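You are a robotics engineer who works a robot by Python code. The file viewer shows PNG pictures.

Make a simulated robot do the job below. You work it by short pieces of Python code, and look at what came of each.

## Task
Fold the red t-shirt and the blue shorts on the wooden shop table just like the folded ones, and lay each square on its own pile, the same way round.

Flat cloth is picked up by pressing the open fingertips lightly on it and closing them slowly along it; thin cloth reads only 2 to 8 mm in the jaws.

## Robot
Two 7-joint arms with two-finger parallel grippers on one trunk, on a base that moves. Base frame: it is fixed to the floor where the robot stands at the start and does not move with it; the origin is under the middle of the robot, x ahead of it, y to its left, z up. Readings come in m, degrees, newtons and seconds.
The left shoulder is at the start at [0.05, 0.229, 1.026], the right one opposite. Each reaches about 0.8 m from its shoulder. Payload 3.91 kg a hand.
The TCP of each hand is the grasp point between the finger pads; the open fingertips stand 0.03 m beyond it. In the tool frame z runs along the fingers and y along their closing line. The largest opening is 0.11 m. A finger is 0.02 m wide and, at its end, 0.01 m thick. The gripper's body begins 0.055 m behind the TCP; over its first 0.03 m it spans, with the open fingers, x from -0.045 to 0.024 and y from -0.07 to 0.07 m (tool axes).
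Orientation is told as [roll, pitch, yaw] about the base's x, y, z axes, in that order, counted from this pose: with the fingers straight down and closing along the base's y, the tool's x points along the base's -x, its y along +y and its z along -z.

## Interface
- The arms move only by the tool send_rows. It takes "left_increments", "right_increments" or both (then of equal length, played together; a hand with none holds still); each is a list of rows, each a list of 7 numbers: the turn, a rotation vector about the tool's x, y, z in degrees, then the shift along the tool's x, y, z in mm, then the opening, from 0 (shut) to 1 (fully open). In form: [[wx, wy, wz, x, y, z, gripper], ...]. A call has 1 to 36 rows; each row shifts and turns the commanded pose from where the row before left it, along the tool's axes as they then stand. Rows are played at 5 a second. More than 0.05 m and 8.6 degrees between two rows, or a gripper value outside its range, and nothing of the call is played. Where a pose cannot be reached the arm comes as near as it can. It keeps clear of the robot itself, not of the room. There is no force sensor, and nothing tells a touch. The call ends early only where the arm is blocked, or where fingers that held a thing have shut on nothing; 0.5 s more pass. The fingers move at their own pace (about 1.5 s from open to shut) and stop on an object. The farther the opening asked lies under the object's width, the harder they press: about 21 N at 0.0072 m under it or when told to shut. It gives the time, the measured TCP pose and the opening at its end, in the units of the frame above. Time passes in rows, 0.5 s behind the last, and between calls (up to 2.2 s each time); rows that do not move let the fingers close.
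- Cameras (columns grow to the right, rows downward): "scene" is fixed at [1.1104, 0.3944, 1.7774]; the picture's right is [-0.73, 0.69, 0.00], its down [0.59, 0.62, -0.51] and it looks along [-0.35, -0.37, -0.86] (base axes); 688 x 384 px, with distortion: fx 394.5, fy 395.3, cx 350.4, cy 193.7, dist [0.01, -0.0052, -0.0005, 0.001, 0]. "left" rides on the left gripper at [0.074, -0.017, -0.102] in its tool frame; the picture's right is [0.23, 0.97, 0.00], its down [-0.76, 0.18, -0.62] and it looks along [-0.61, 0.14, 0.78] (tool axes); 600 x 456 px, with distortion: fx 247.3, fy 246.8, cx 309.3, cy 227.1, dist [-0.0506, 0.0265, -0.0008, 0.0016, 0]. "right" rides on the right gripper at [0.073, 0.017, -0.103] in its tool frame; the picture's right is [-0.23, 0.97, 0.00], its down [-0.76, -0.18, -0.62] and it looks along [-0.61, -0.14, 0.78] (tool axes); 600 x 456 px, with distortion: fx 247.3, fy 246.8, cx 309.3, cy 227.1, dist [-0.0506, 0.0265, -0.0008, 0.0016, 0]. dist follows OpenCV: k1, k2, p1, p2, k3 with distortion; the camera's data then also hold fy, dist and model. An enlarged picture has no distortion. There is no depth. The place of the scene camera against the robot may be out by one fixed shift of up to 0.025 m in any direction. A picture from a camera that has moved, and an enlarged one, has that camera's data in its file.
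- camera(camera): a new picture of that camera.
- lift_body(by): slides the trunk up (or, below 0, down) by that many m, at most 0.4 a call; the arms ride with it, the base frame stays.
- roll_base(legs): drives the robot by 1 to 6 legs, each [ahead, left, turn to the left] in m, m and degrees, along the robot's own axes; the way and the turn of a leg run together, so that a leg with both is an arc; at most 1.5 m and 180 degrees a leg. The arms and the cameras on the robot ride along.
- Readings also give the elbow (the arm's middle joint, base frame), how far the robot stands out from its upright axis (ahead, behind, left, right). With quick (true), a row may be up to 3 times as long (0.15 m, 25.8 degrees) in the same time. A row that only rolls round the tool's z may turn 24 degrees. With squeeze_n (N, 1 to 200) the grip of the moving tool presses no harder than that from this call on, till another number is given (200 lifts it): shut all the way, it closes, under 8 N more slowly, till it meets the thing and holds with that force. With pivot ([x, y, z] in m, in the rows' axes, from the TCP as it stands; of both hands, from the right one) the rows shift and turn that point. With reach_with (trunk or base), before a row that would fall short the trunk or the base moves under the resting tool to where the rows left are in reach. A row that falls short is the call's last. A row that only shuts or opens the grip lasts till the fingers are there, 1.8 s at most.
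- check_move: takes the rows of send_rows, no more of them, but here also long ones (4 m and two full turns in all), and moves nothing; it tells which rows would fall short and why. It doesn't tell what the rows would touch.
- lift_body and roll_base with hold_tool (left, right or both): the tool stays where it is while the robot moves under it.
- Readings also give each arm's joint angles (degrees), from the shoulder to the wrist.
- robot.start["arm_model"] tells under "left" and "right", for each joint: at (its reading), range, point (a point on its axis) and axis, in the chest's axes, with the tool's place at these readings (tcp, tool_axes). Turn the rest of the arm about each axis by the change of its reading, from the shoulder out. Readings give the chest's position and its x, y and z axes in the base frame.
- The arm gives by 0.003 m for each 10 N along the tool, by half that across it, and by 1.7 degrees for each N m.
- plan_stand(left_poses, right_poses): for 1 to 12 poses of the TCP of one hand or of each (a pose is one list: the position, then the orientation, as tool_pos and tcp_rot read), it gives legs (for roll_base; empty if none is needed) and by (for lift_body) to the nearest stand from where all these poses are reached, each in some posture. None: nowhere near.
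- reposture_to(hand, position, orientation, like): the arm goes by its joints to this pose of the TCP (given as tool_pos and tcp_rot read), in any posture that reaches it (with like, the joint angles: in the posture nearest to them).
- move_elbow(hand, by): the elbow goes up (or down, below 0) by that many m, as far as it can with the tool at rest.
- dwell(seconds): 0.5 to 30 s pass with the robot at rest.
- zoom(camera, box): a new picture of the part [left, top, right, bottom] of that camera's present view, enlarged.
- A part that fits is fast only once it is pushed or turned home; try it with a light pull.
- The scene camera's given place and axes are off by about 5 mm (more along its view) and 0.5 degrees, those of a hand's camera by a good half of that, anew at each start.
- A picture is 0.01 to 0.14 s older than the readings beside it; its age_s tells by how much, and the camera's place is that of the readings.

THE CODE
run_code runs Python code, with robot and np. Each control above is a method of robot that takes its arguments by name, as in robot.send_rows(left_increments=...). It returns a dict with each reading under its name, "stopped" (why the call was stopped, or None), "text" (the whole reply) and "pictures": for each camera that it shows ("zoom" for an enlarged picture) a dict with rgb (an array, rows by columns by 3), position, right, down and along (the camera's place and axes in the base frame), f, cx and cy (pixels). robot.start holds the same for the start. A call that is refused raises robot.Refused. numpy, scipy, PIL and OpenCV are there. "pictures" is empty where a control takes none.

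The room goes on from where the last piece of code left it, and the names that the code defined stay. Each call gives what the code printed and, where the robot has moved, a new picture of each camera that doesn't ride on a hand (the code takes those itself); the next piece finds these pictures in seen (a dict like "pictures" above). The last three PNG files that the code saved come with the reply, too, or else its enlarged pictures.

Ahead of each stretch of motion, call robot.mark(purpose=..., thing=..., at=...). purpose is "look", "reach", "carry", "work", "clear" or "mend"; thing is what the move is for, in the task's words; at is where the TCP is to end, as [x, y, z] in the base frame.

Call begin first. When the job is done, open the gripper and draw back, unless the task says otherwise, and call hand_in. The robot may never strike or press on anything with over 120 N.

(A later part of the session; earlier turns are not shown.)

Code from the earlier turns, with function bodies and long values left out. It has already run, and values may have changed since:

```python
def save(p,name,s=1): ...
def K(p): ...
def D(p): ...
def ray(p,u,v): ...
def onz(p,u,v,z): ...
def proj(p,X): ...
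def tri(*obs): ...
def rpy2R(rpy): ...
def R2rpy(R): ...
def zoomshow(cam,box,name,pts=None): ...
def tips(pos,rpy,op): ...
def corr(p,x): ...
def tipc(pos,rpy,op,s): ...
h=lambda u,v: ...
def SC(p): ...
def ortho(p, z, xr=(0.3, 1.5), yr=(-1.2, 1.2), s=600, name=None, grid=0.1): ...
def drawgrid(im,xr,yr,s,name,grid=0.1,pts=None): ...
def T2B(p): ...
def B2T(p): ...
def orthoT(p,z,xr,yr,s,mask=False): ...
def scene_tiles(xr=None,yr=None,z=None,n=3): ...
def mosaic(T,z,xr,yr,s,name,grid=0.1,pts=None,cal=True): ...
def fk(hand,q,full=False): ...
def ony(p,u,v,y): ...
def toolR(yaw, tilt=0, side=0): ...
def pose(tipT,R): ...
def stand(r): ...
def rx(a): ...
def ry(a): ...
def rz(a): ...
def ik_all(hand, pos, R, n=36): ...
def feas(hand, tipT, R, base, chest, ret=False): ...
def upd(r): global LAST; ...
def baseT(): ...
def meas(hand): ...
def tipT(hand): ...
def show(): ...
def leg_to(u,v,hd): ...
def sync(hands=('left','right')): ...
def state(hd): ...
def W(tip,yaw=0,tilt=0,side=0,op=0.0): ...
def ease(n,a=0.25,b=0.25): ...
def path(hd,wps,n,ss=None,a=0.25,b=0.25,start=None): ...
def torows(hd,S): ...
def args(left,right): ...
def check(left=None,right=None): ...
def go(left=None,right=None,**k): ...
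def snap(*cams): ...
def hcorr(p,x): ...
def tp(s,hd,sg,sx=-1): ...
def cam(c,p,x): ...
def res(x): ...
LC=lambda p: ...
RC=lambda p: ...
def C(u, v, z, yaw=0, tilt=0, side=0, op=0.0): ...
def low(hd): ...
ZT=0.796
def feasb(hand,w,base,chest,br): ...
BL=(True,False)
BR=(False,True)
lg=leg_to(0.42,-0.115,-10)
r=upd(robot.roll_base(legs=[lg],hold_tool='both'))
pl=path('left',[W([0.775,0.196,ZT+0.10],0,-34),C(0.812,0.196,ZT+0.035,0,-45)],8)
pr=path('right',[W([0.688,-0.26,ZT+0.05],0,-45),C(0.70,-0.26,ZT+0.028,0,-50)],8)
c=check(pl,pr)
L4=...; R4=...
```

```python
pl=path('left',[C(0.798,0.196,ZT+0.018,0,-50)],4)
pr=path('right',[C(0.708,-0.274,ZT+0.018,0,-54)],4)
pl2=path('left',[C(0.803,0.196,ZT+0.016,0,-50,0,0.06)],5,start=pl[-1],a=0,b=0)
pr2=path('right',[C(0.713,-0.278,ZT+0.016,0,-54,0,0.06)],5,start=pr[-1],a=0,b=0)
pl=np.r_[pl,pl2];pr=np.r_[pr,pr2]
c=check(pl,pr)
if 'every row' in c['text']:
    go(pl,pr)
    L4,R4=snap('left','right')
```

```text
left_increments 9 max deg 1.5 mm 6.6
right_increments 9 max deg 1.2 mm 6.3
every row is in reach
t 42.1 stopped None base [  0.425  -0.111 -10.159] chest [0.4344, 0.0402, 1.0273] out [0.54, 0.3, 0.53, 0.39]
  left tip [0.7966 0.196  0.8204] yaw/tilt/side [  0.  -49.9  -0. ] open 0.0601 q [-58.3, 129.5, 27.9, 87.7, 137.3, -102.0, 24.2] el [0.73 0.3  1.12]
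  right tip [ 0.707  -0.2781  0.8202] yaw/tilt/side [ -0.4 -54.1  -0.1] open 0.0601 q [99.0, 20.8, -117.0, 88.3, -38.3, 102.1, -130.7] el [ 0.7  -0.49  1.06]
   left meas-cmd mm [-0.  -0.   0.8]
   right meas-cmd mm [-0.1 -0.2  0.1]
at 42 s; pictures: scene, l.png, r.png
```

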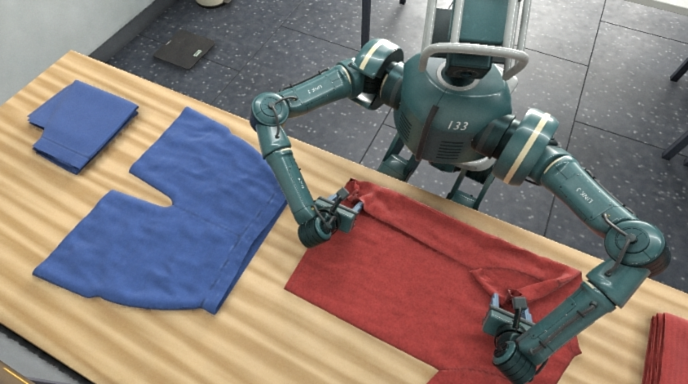

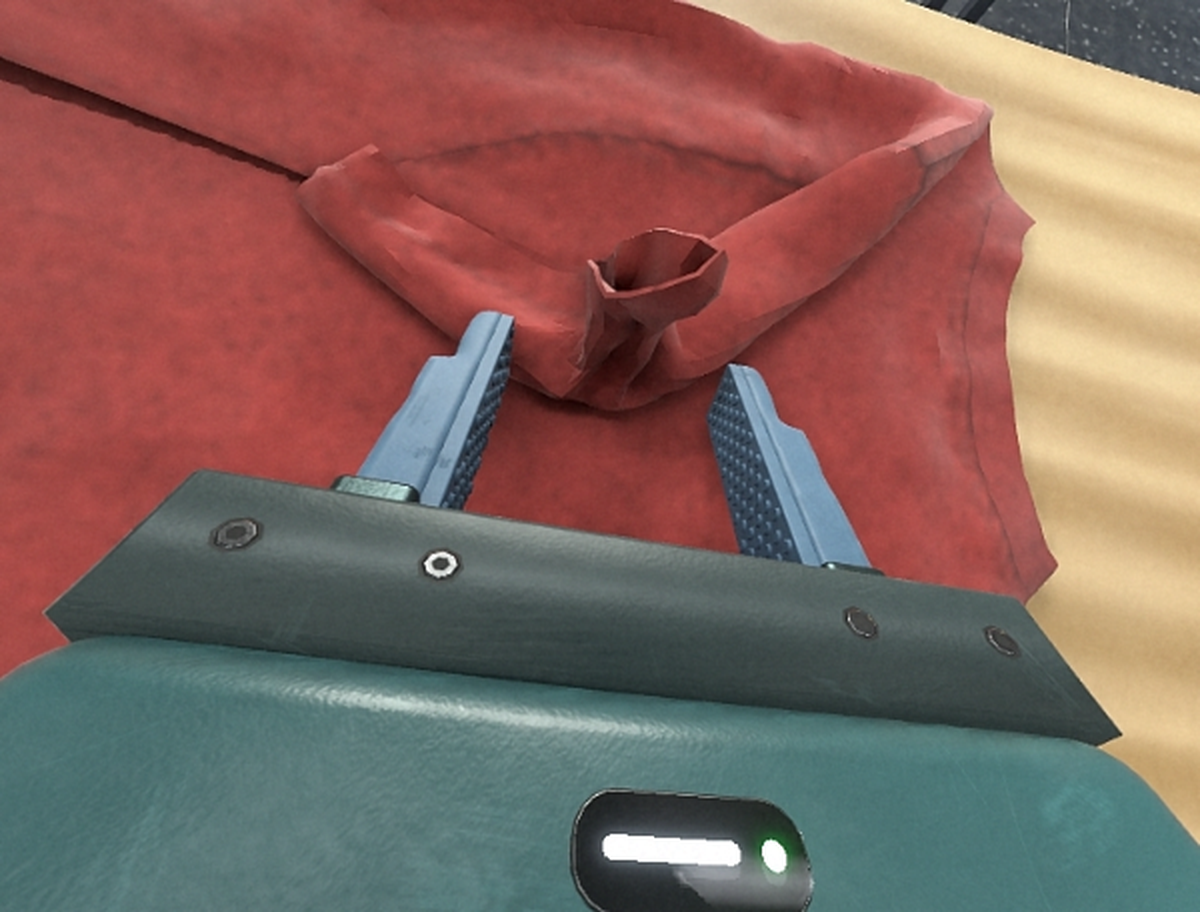

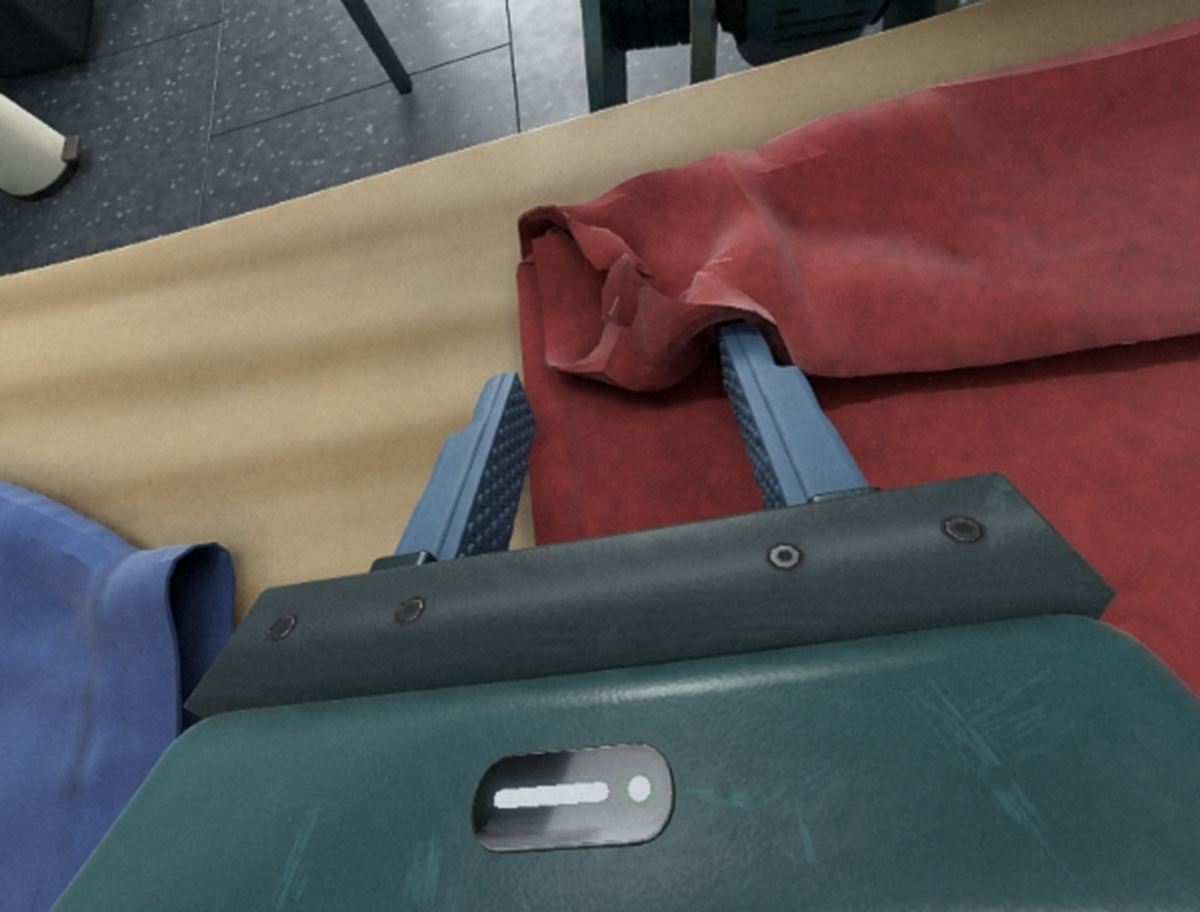

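```python
zoomshow('right',[230,60,430,230],'z1.png')
zoomshow('scene',[320,165,410,235],'z2.png')
L4=robot.camera(camera='left')['pictures']['left']
mosaic([LC(L4)],0.806,(0.6,0.9),(0.0,0.42),2500,'o1.png',0.02,cal=False);
```

```text
at 42 s; pictures: z1.png, z2.png, o1.png
```

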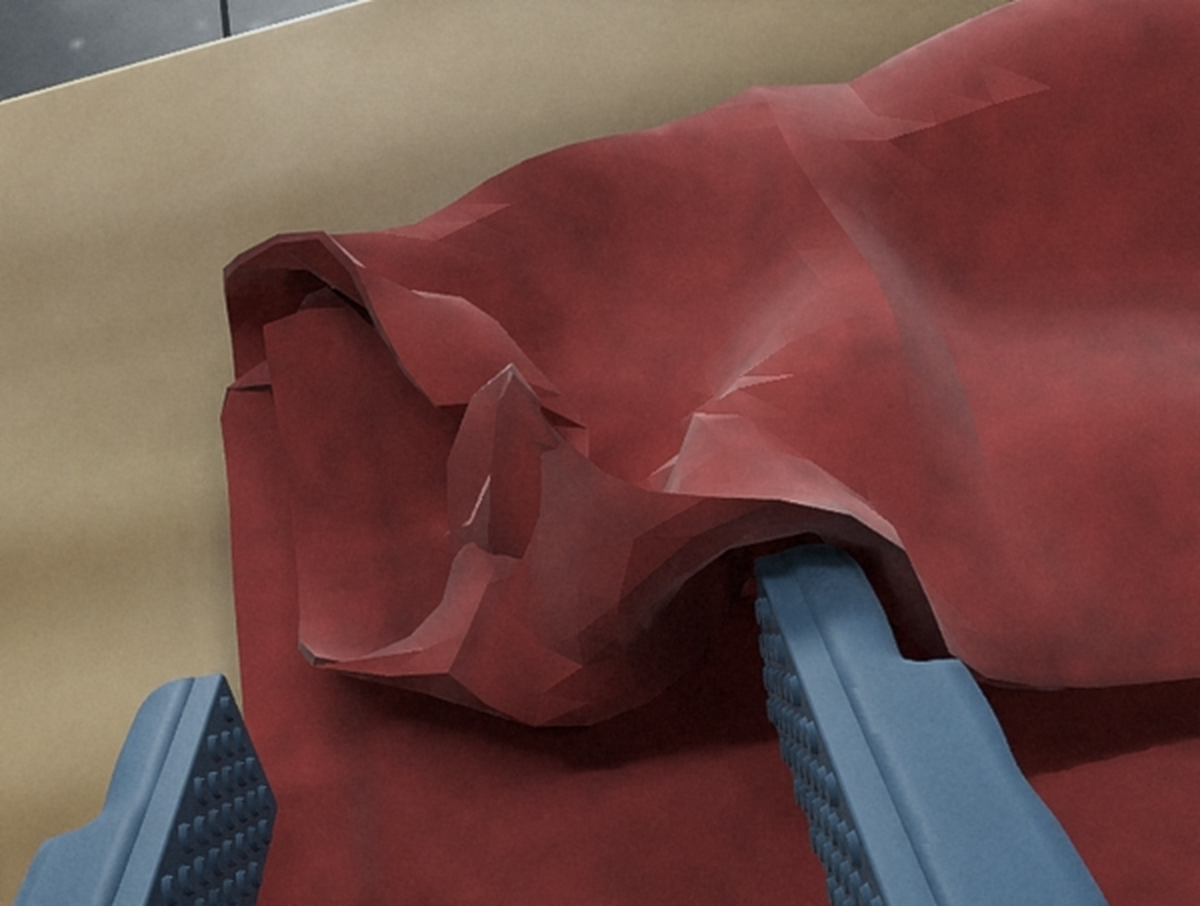

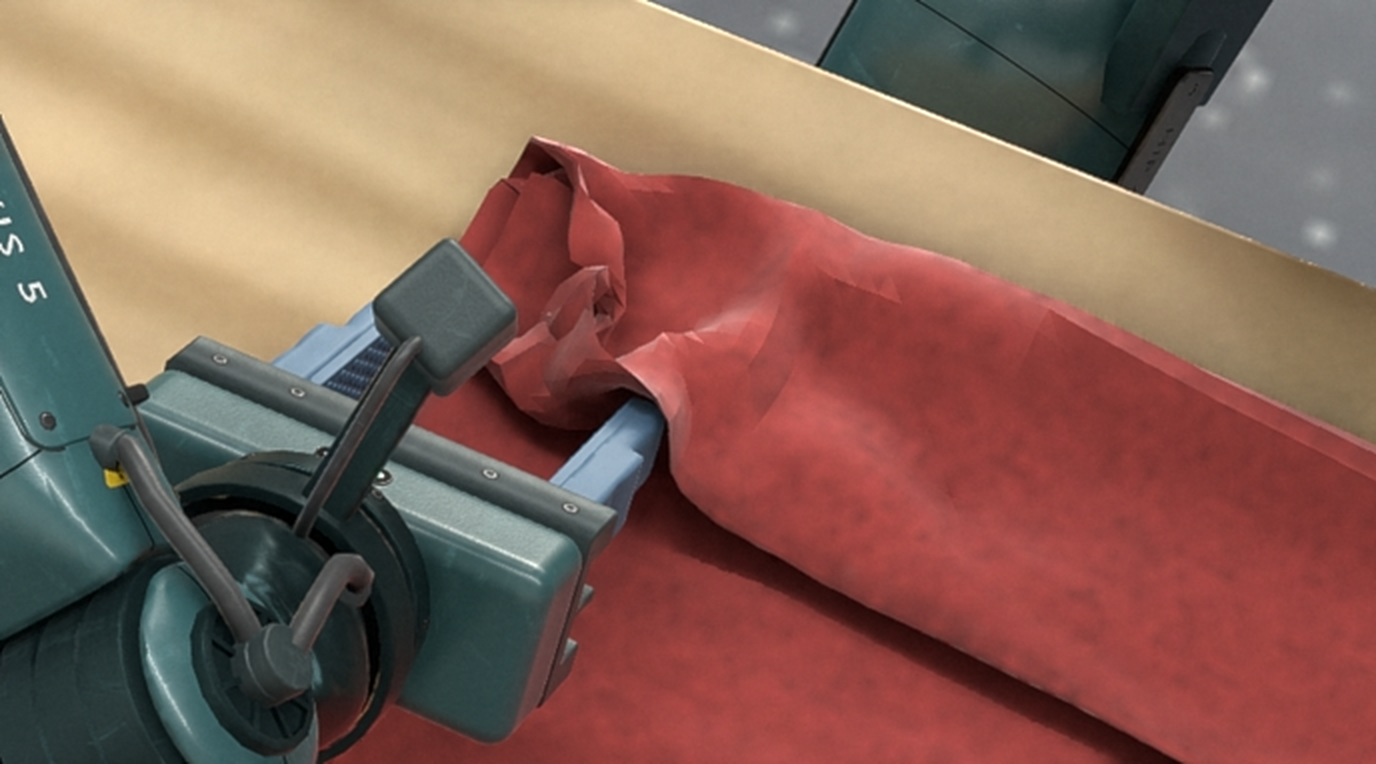

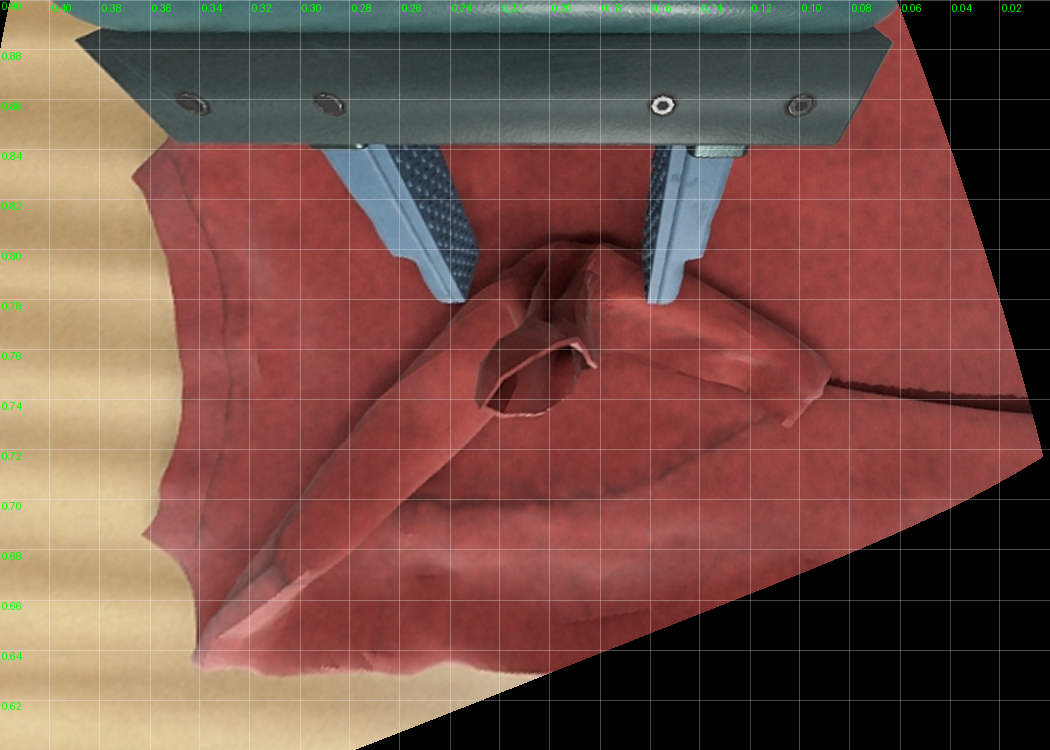

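```python
robot.mark(purpose='work',thing='red t-shirt',at=list(map(float,T2B([0.88,0.2,ZT+0.04]))))
pl=path('left',[C(0.795,0.198,ZT+0.05,0,-42,0,0.06),C(0.745,0.2,ZT+0.055,0,-42,0,0.03),C(0.715,0.2,ZT+0.022,0,-45,0,0.014),C(0.735,0.2,0.804,0,-45,0,0.014),C(0.80,0.2,0.803,0,-38,0,0.02),C(0.865,0.2,0.803,0,-22,0,0.035),C(0.89,0.2,0.85,0,-12,0,0.04)],24,ss=[0.12,0.26,0.38,0.47,0.66,0.86,1],a=0.1,b=0.1)
pr=path('right',[C(0.725,-0.276,ZT+0.045,0,-48,0,0.06),C(0.68,-0.26,ZT+0.058,0,-44,0,0.03),C(0.64,-0.245,ZT+0.028,0,-44,0,0.014),C(0.652,-0.252,0.806,0,-44,0,0.014),C(0.695,-0.28,0.805,0,-42,0,0.02),C(0.745,-0.305,0.805,0,-34,0,0.03),C(0.79,-0.305,0.85,0,-22,0,0.04)],24,ss=[0.12,0.26,0.38,0.47,0.66,0.86,1],a=0.1,b=0.1)
c=check(pl,pr)
if 'every row' in c['text']:
    go(pl,pr)
    T1=scene_tiles();mosaic(T1,0.802,(0.5,1.15),(-0.45,0.65),1200,'o2.png',0.05);
    L4,R4=snap('left','right')
```

```text
left_increments 24 max deg 4.0 mm 19.4
right_increments 24 max deg 3.9 mm 23.4
every row is in reach
t 47.4 stopped None base [  0.425  -0.111 -10.159] chest [0.4345, 0.04, 1.0259] out [0.52, 0.3, 0.56, 0.43]
  left tip [0.8802 0.1993 0.8525] yaw/tilt/side [ -0.1 -12.2  -0.1] open 0.039 q [-38.6, 121.2, 28.3, 98.5, 119.1, -83.5, 31.2] el [0.67 0.34 1.15]
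  right tip [ 0.7813 -0.3052  0.8544] yaw/tilt/side [ -0.3 -21.8  -0. ] open 0.0403 q [113.5, 28.3, -115.3, 96.7, -53.5, 88.9, -131.0] el [ 0.67 -0.52  1.13]
   left meas-cmd mm [ 0.1 -0.6  0.4]
   right meas-cmd mm [ 0.5 -0.3  0.7]
at 47 s; pictures: scene, o2.png, l.png, r.png
```

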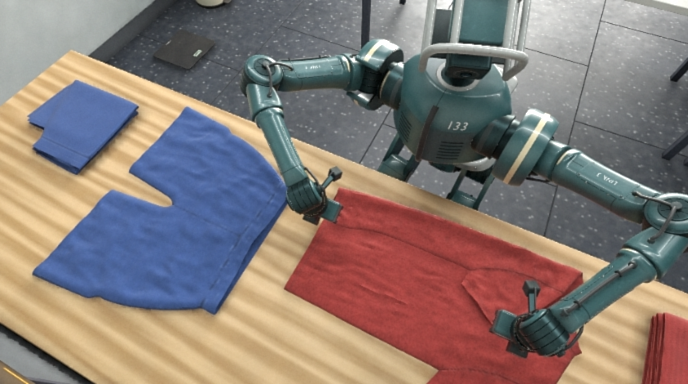

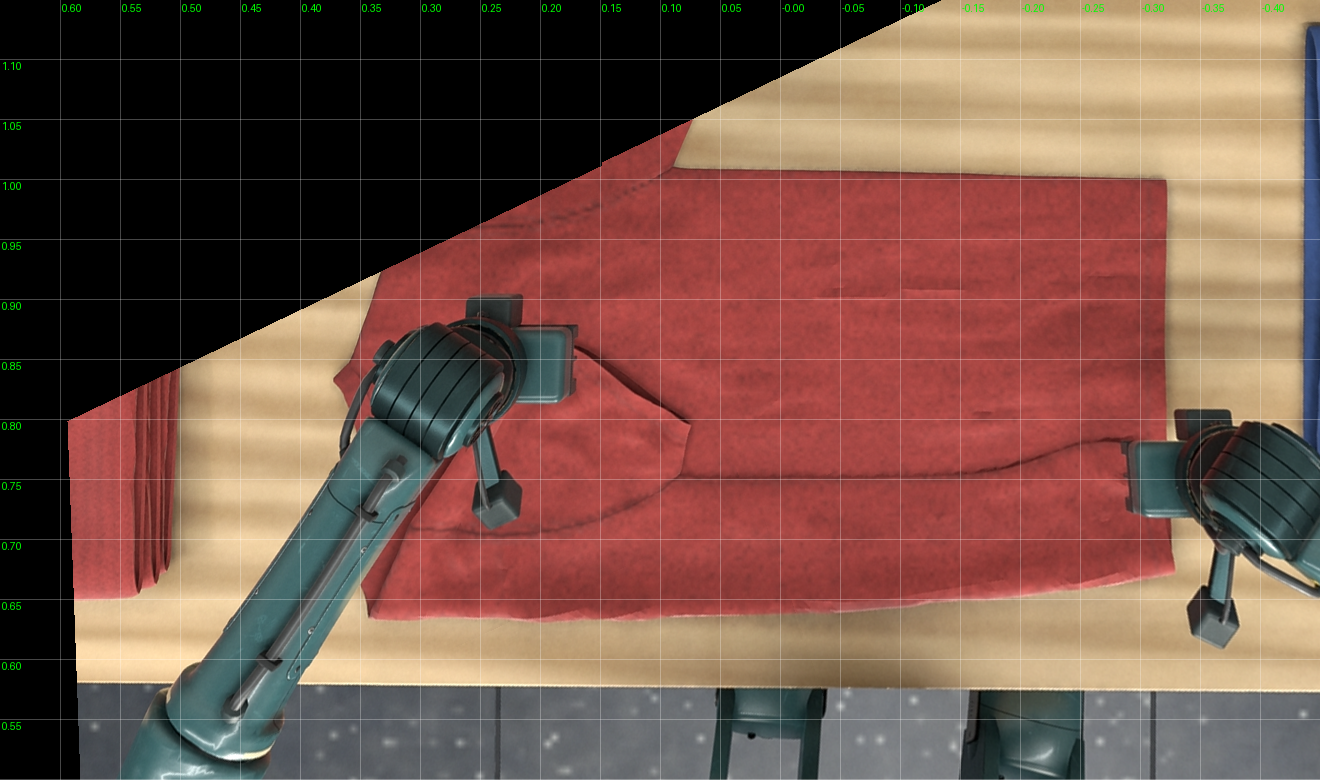

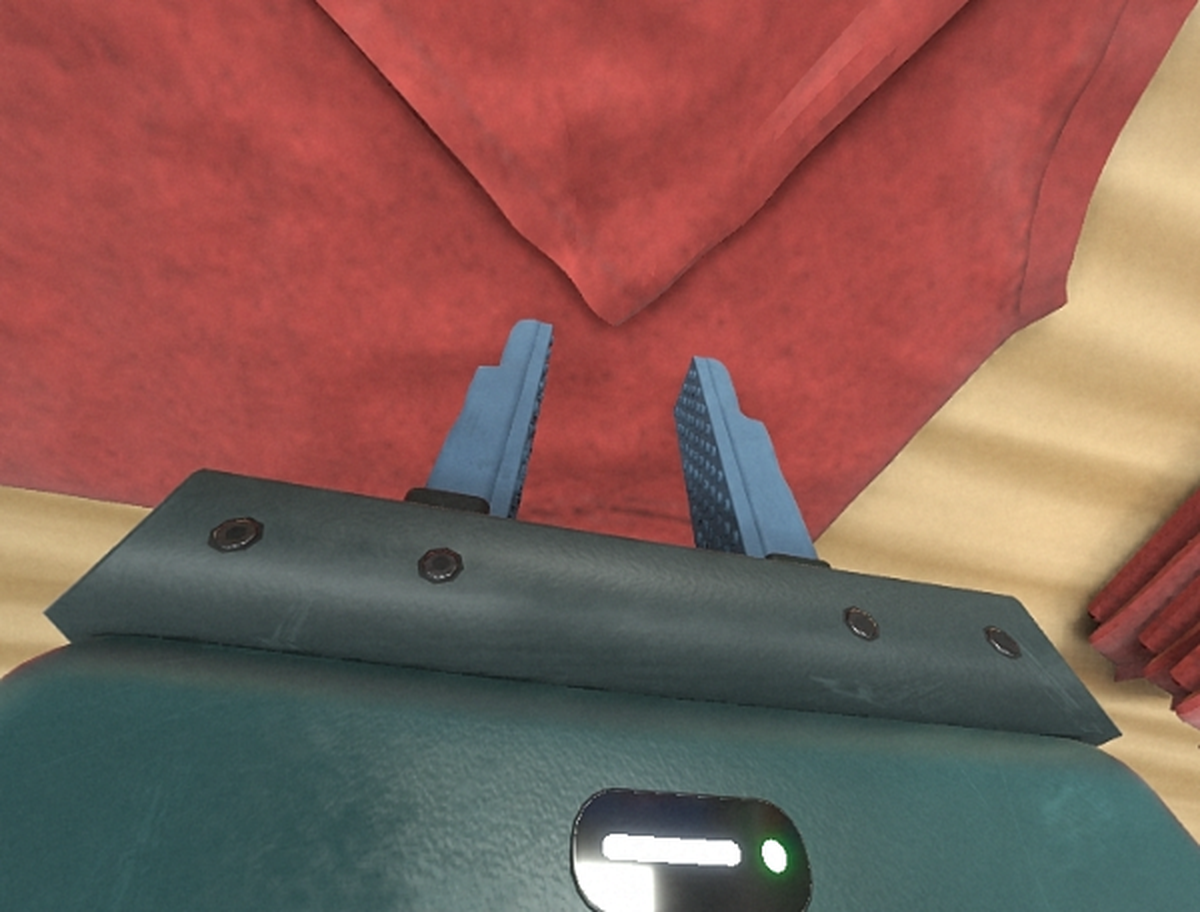

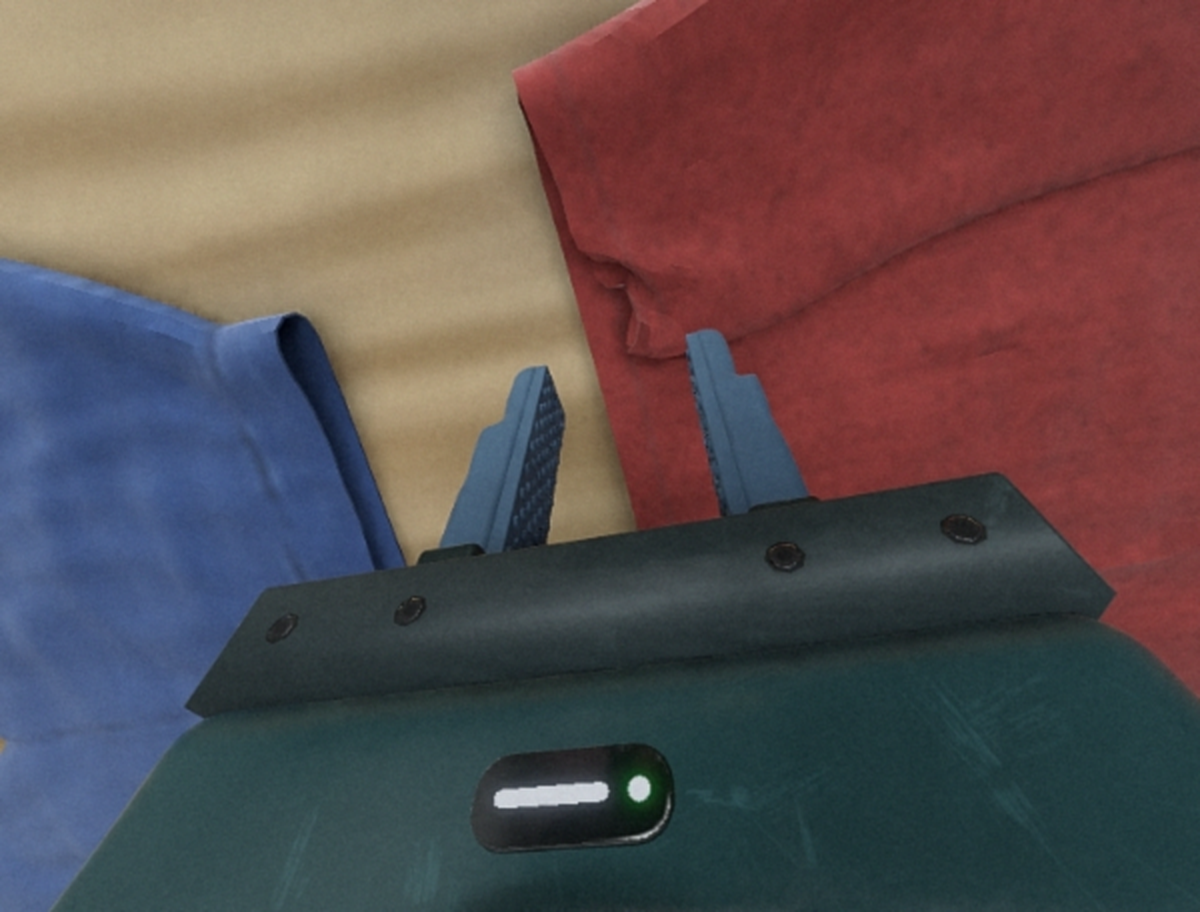

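```python
robot.mark(purpose='mend',thing='red t-shirt',at=list(map(float,T2B([0.645,-0.275,ZT+0.035]))))
pr=path('right',[C(0.72,-0.283,0.835,0,-20,0,0.055),C(0.69,-0.277,0.812,0,-20,0,0.055),C(0.688,-0.277,0.7995,0,-20,0,0.055)],8,ss=[0.45,0.8,1],b=0.4)
pr2=path('right',[C(0.638,-0.273,0.7995,0,-22,0,0.055)],7,start=pr[-1])
pr=np.r_[pr,pr2]
c=check(None,pr)
if 'every row' in c['text']:
    go(None,pr);print(low('right'))
    T1=scene_tiles();mosaic(T1,0.802,(0.5,1.15),(-0.45,0.65),1200,'o2.png',0.05);
    R4,=snap('right')
```

```text
right_increments 15 max deg 0.9 mm 27.7
every row is in reach
t 50.6 stopped None base [  0.425  -0.111 -10.159] chest [0.4342, 0.0402, 1.0269] out [0.49, 0.3, 0.56, 0.45]
  left tip [0.8799 0.1997 0.8524] yaw/tilt/side [ -0.1 -12.2  -0.1] open 0.039 q [-39.3, 120.6, 29.3, 98.5, 118.5, -84.0, 31.6] el [0.67 0.34 1.15]
  right tip [ 0.6305 -0.2728  0.8061] yaw/tilt/side [ -0.3 -21.6  -0.1] open 0.0546 q [114.3, 33.2, -118.3, 130.8, -60.6, 71.2, -106.9] el [ 0.65 -0.54  1.13]
   right meas-cmd mm [1.6 0.2 2.9]
[ 0.63983623 -0.27286438  0.8024255 ]
at 51 s; pictures: scene, o2.png, r.png
```

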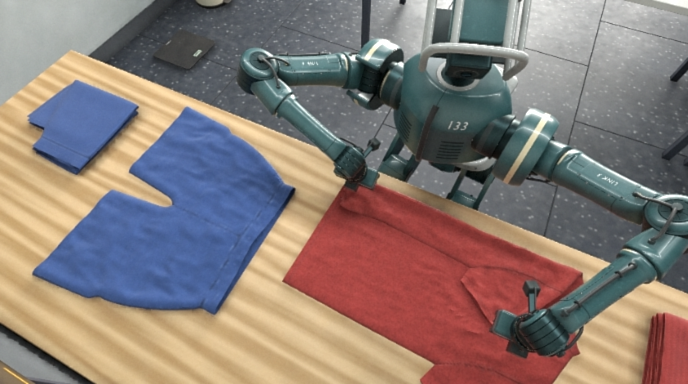

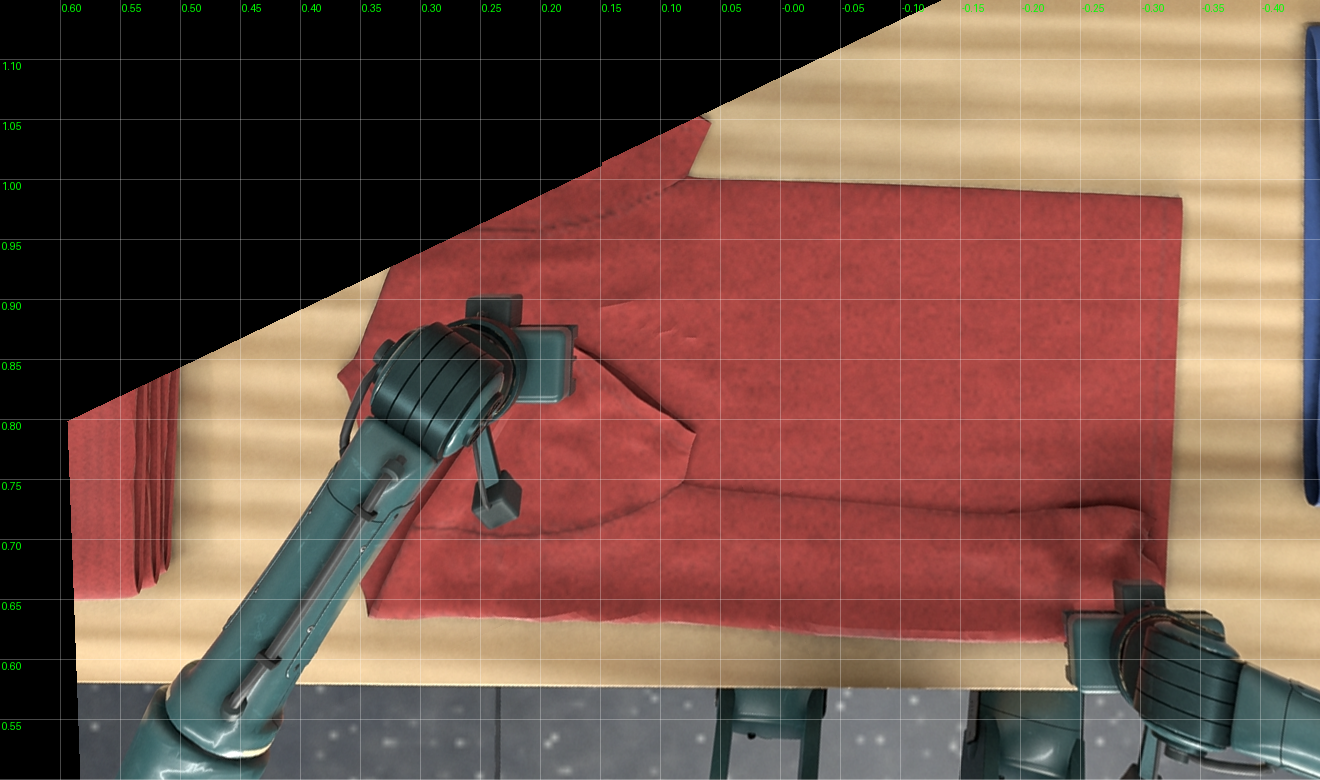

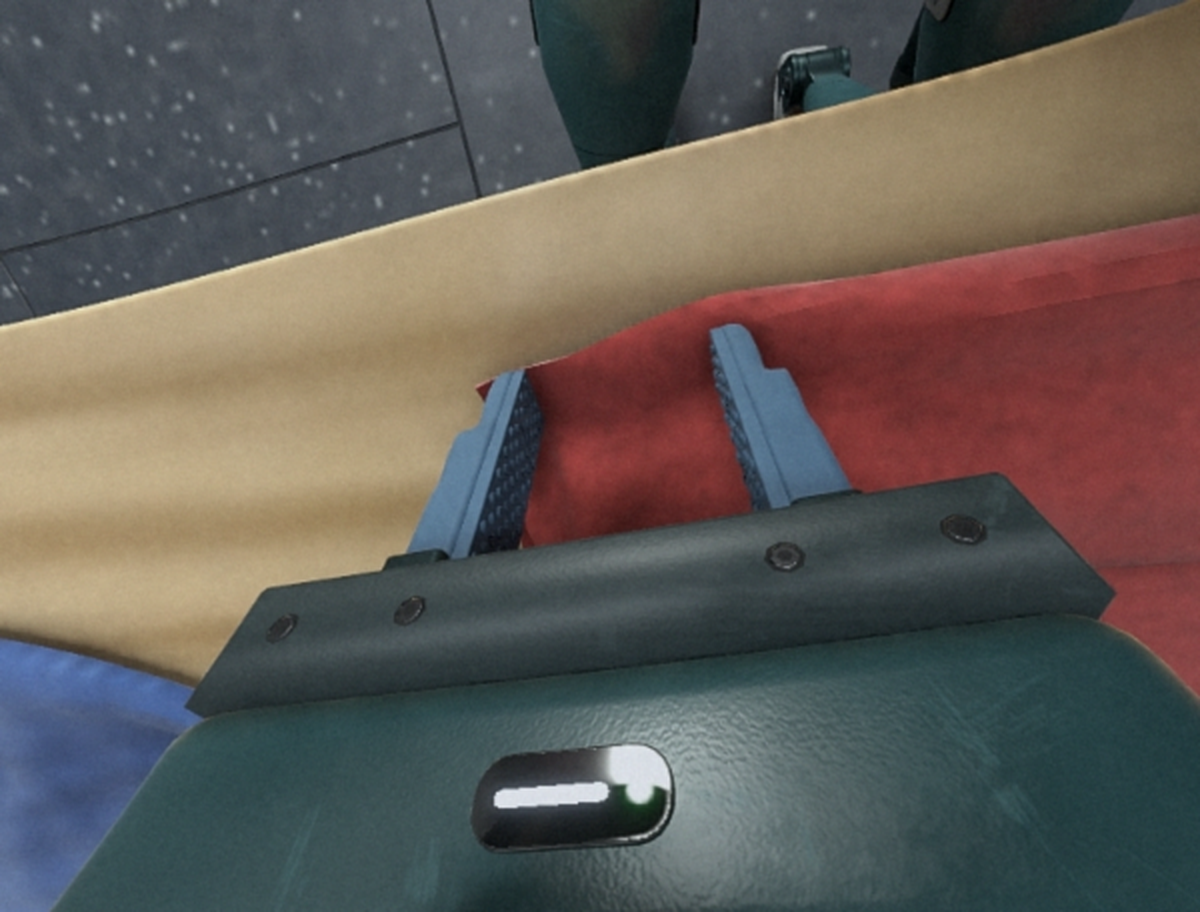

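```python
show()
b=tuple(baseT())
wl=C(1.07,0.175,ZT+0.10,0,12,0,0.05)
s=feas('left',wl[:3],toolR(*wl[3:6]),b,1.027,True)
s=[x for x in s if x[0][1]<90 and x[0][5]<0];s.sort(key=lambda x:-x[2])
for x in s[:4]: print(np.round(x[0]),np.round(x[1],2),round(x[2]))
print(feasb('left',C(1.103,0.172,0.7935,0,12),b,1.027,(False,False)),feasb('right',W([0.961,-0.319,0.796],-92),b,1.027,BR))
pl=path('left',[W([0.93,0.195,ZT+0.125],0,0,0,0.05)],16)
pr=path('right',[W([0.65,-0.277,ZT+0.05],-3,-20,0,0.055),W([0.80,-0.305,ZT+0.085],-45,-8,0,0.05),W([0.955,-0.319,ZT+0.05],-92,0,0,0.042)],16,ss=[0.16,0.58,1],a=0.15,b=0.2)
c=check(pl,pr)
```

```text
t 50.6 stopped None base [  0.425  -0.111 -10.159] chest [0.4342, 0.0402, 1.0269] out [0.49, 0.3, 0.56, 0.45]
  left tip [0.8799 0.1997 0.8524] yaw/tilt/side [ -0.1 -12.2  -0.1] open 0.039 q [-39.3, 120.6, 29.3, 98.5, 118.5, -84.0, 31.6] el [0.67 0.34 1.15]
  right tip [ 0.6305 -0.2728  0.8061] yaw/tilt/side [ -0.3 -21.6  -0.1] open 0.0546 q [114.3, 33.2, -118.3, 130.8, -60.6, 71.2, -106.9] el [ 0.65 -0.54  1.13]
[ 110.   50. -107.   67.   97.  -82.   26.] [0.26 0.45 0.07] 33
[101.  50. -92.  67.  89. -88.  27.] [0.26 0.46 0.04] 27
[ 117.   47. -121.   67.  106.  -77.   25.] [0.25 0.45 0.09] 26
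[ 93.  50. -78.  67.  80. -93.  26.] [0.26 0.45 0.01] 22
42 33
left_increments 16 max deg 0.9 mm 6.3
right_increments 16 max deg 9.1 mm 29.1
every row is in reach
at 51 s; pictures: scene
```

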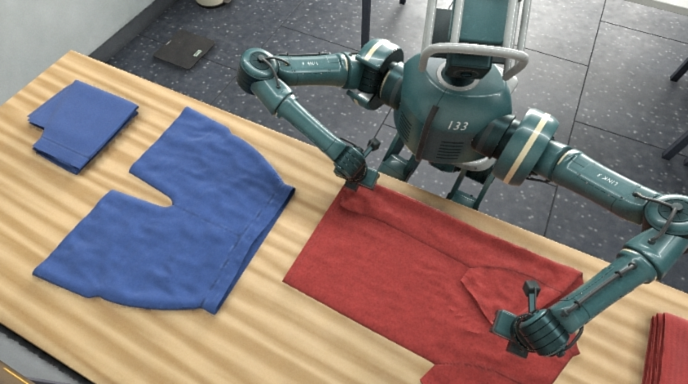

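```python
def TCP(w): return list(map(float,T2B(w[:3])-0.03*toolR(*w[3:6])[:,2]))
def safe(kw):
    for v in kw.values():
        v=np.array(v)
        if np.linalg.norm(v[:,:3],axis=1).max()>8.55 or np.linalg.norm(v[:,3:6],axis=1).max()>49.5: return False
    return True
def run(left=None,right=None,**k):
    c=check(left,right)
    if 'every row' in c['text'] and safe(args(left,right)[0]): go(left,right,**k);return True
    print('NOT PLAYED');return False
robot.mark(purpose='reach',thing='red t-shirt',at=TCP(W([0.961,-0.319,ZT],-92)))
pl=path('left',[W([0.93,0.195,ZT+0.125],0,0,0,0.05)],18)
pr=path('right',[W([0.65,-0.277,ZT+0.05],-3,-20,0,0.055),W([0.80,-0.305,ZT+0.085],-45,-8,0,0.05),W([0.955,-0.319,ZT+0.05],-92,0,0,0.042)],18,ss=[0.16,0.58,1],a=0.15,b=0.2)
if run(pl,pr):
    robot.mark(purpose='reach',thing='red t-shirt',at=TCP(C(1.103,0.172,ZT,0,12)))
    R=toolR(*wl[3:6])
    r=upd(robot.reposture_to(hand='left',position=TCP(wl),orientation=list(map(float,R2rpy(R))),like=[110,50,-107,67,97,-82,26]));show();sync(['left'])
    T1=scene_tiles();mosaic(T1,0.802,(0.5,1.2),(-0.45,0.65),1200,'o2.png',0.05);
    L4,R4=snap('left','right')
```

```text
left_increments 18 max deg 0.8 mm 5.6
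right_increments 18 max deg 8.1 mm 26.0
every row is in reach
t 54.8 stopped None base [  0.425  -0.111 -10.159] chest [0.4344, 0.04, 1.0276] out [0.62, 0.3, 0.55, 0.37]
  left tip [0.9296 0.1945 0.9215] yaw/tilt/side [ 0.  -0.1 -0.1] open 0.051 q [-33.3, 123.1, 32.9, 94.4, 117.0, -83.4, 31.3] el [0.67 0.34 1.17]
  right tip [ 0.9548 -0.3198  0.8468] yaw/tilt/side [-92.  -0.   0.] open 0.0424 q [113.4, 15.2, -124.8, 68.8, -57.7, 74.3, -56.1] el [ 0.7  -0.46  1.14]
   left meas-cmd mm [-0.3 -0.5  0.5]
   right meas-cmd mm [-0.2 -0.8  0.8]
t 60.1 stopped None base [  0.425  -0.111 -10.159] chest [0.4344, 0.0401, 1.0267] out [0.62, 0.3, 0.52, 0.37]
  left tip [1.0801 0.175  0.8984] yaw/tilt/side [-0.2 12.1 -0.1] open 0.051 q [106.5, 49.1, -102.1, 65.3, 94.5, -84.0, 25.4] el [0.76 0.29 1.08]
  right tip [ 0.9549 -0.3198  0.8467] yaw/tilt/side [-91.9   0.    0.1] open 0.0424 q [113.5, 15.1, -124.9, 68.8, -57.5, 74.3, -56.2] el [ 0.7  -0.46  1.14]
at 60 s; pictures: scene, o2.png, l.png, r.png
```

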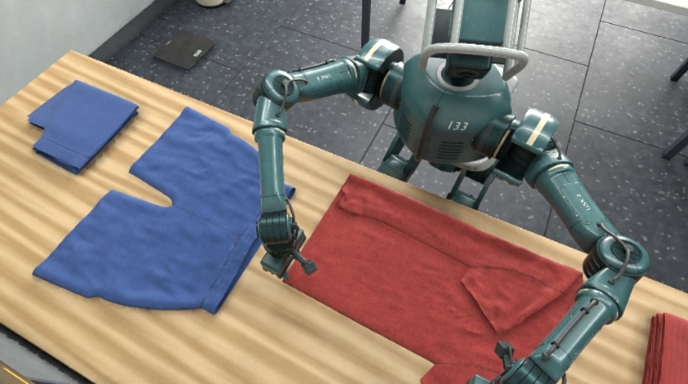

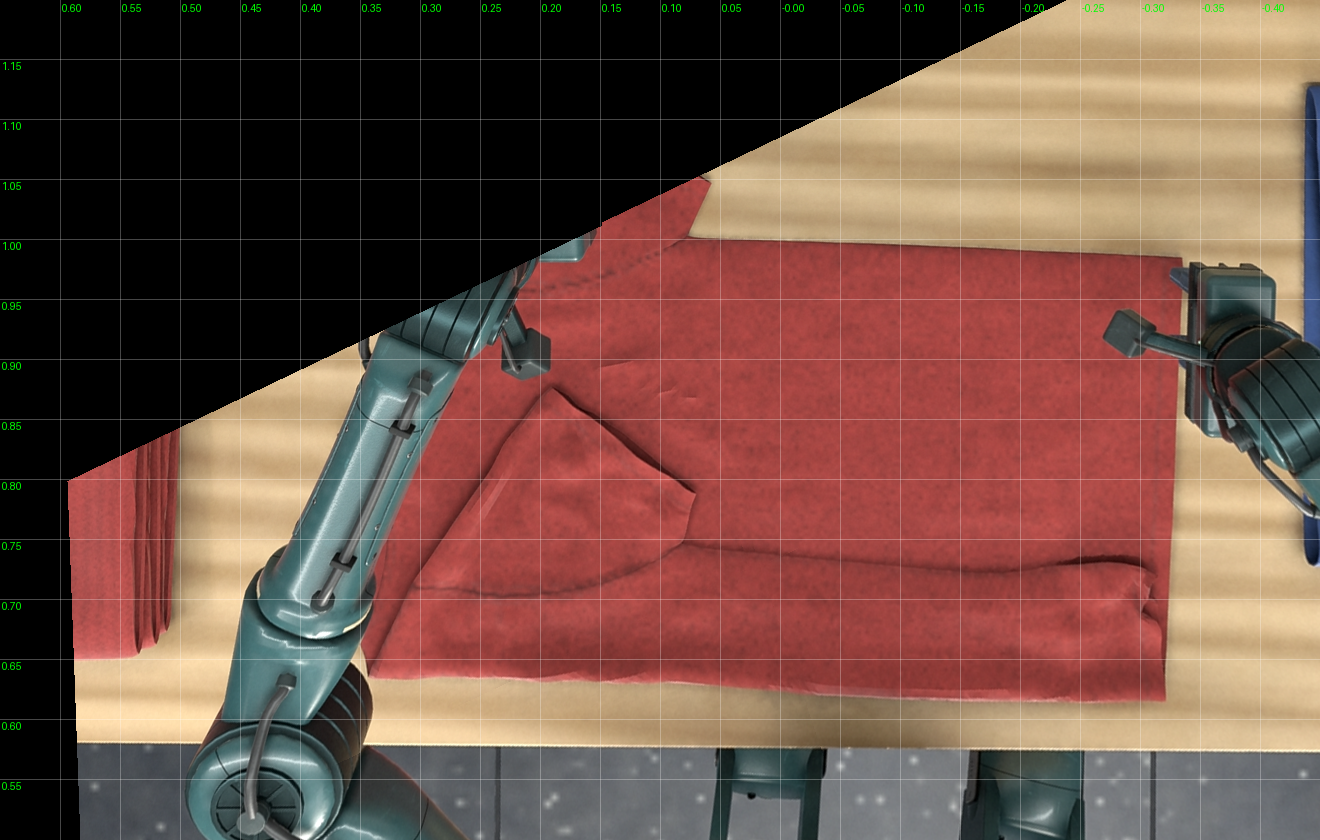

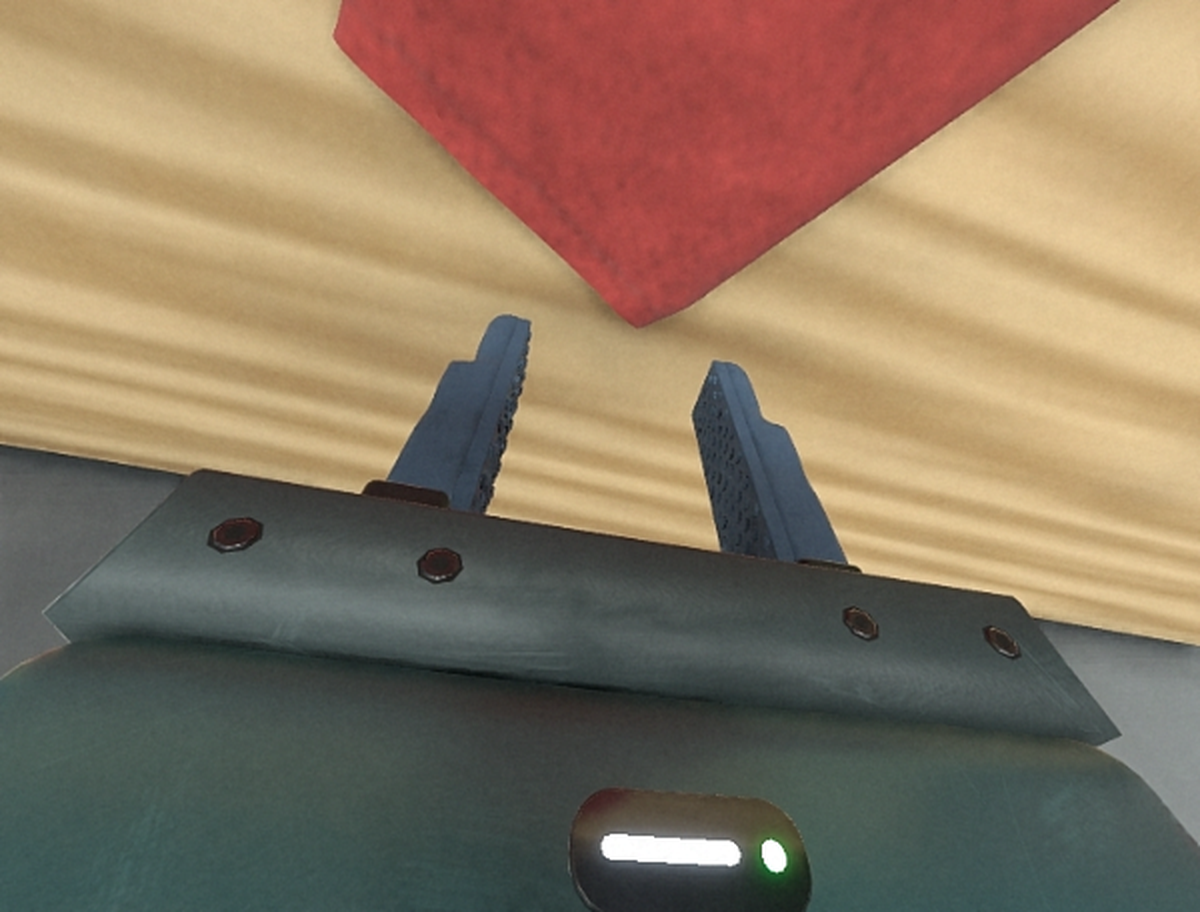

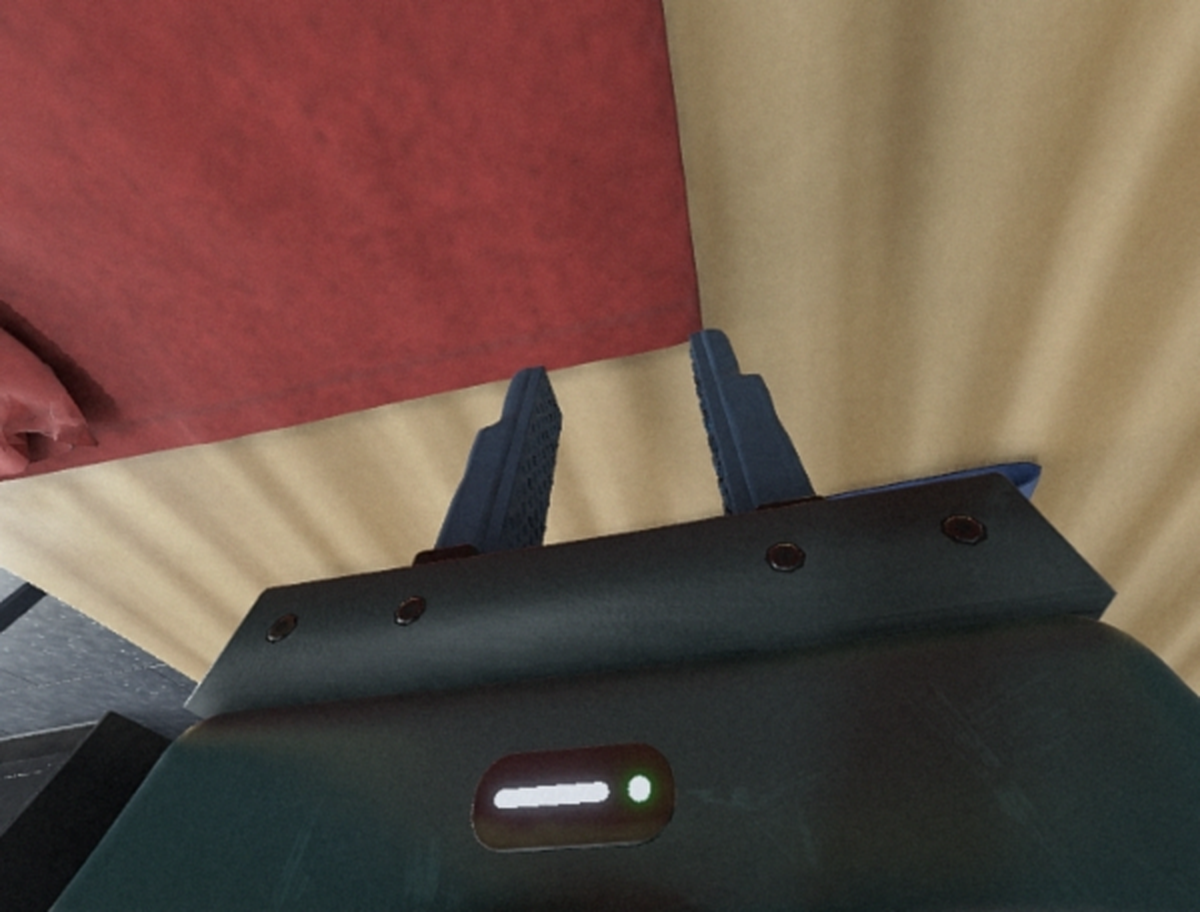

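```python
def PT(p,u,v,z=0.798): return np.round(B2T(onz(p,*h(u,v),z)),4)
A2=PT(LC(L4),638,327);print(A2,PT(LC(L4),334,37),PT(LC(L4),700,298),PT(LC(L4),1115,3))
H2=PT(RC(R4),703,340);print(H2,PT(RC(R4),664,3),PT(RC(R4),300,426))
ul=A2[0]-0.033;vl=A2[1]-0.012
pl=path('left',[C(ul-0.003,vl,0.83,0,7,0,0.048),C(ul,vl,0.7955,0,6,0,0.048)],8,ss=[0.55,1],b=0.5)
ur=H2[0]-0.004-0.019;vr=H2[1]+0.017
pr=path('right',[W([ur,vr,0.82],-92,0,0,0.038),W([ur,vr,0.797],-92,0,0,0.038)],8,ss=[0.55,1],b=0.5)
if run(pl,pr):
    print(low('left'),low('right'))
    L4,R4=snap('left','right')
```

```text
[1.134  0.1925 0.798 ] [1.044 0.062 0.798] [1.1102 0.2173 0.798 ] [0.9819 0.3051 0.798 ]
[ 0.9836 -0.3392  0.798 ] [ 0.9889 -0.2369  0.798 ] [ 0.8005 -0.3337  0.798 ]
left_increments 8 max deg 1.8 mm 23.6
right_increments 8 max deg 0.0 mm 8.4
every row is in reach
t 62.2 stopped None base [  0.425  -0.111 -10.159] chest [0.434, 0.0401, 1.0268] out [0.66, 0.3, 0.47, 0.36]
  left tip [1.1075 0.1806 0.7969] yaw/tilt/side [0.2 5.8 0. ] open 0.0478 q [92.8, 39.0, -100.3, 44.3, 96.1, -80.1, 15.3] el [0.79 0.24 1.03]
  right tip [ 0.9614 -0.3232  0.8006] yaw/tilt/side [-92.3   0.1   0.1] open 0.0385 q [108.3, 14.4, -125.9, 66.9, -59.9, 70.5, -56.2] el [ 0.71 -0.46  1.11]
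   left meas-cmd mm [-0.8  0.1  0.6]
   right meas-cmd mm [ 0.7 -0.9  3.6]
[1.0975925  0.18059159 0.79584302] [ 0.96178817 -0.31316068  0.80058264]
at 62 s; pictures: scene, l.png, r.png
```

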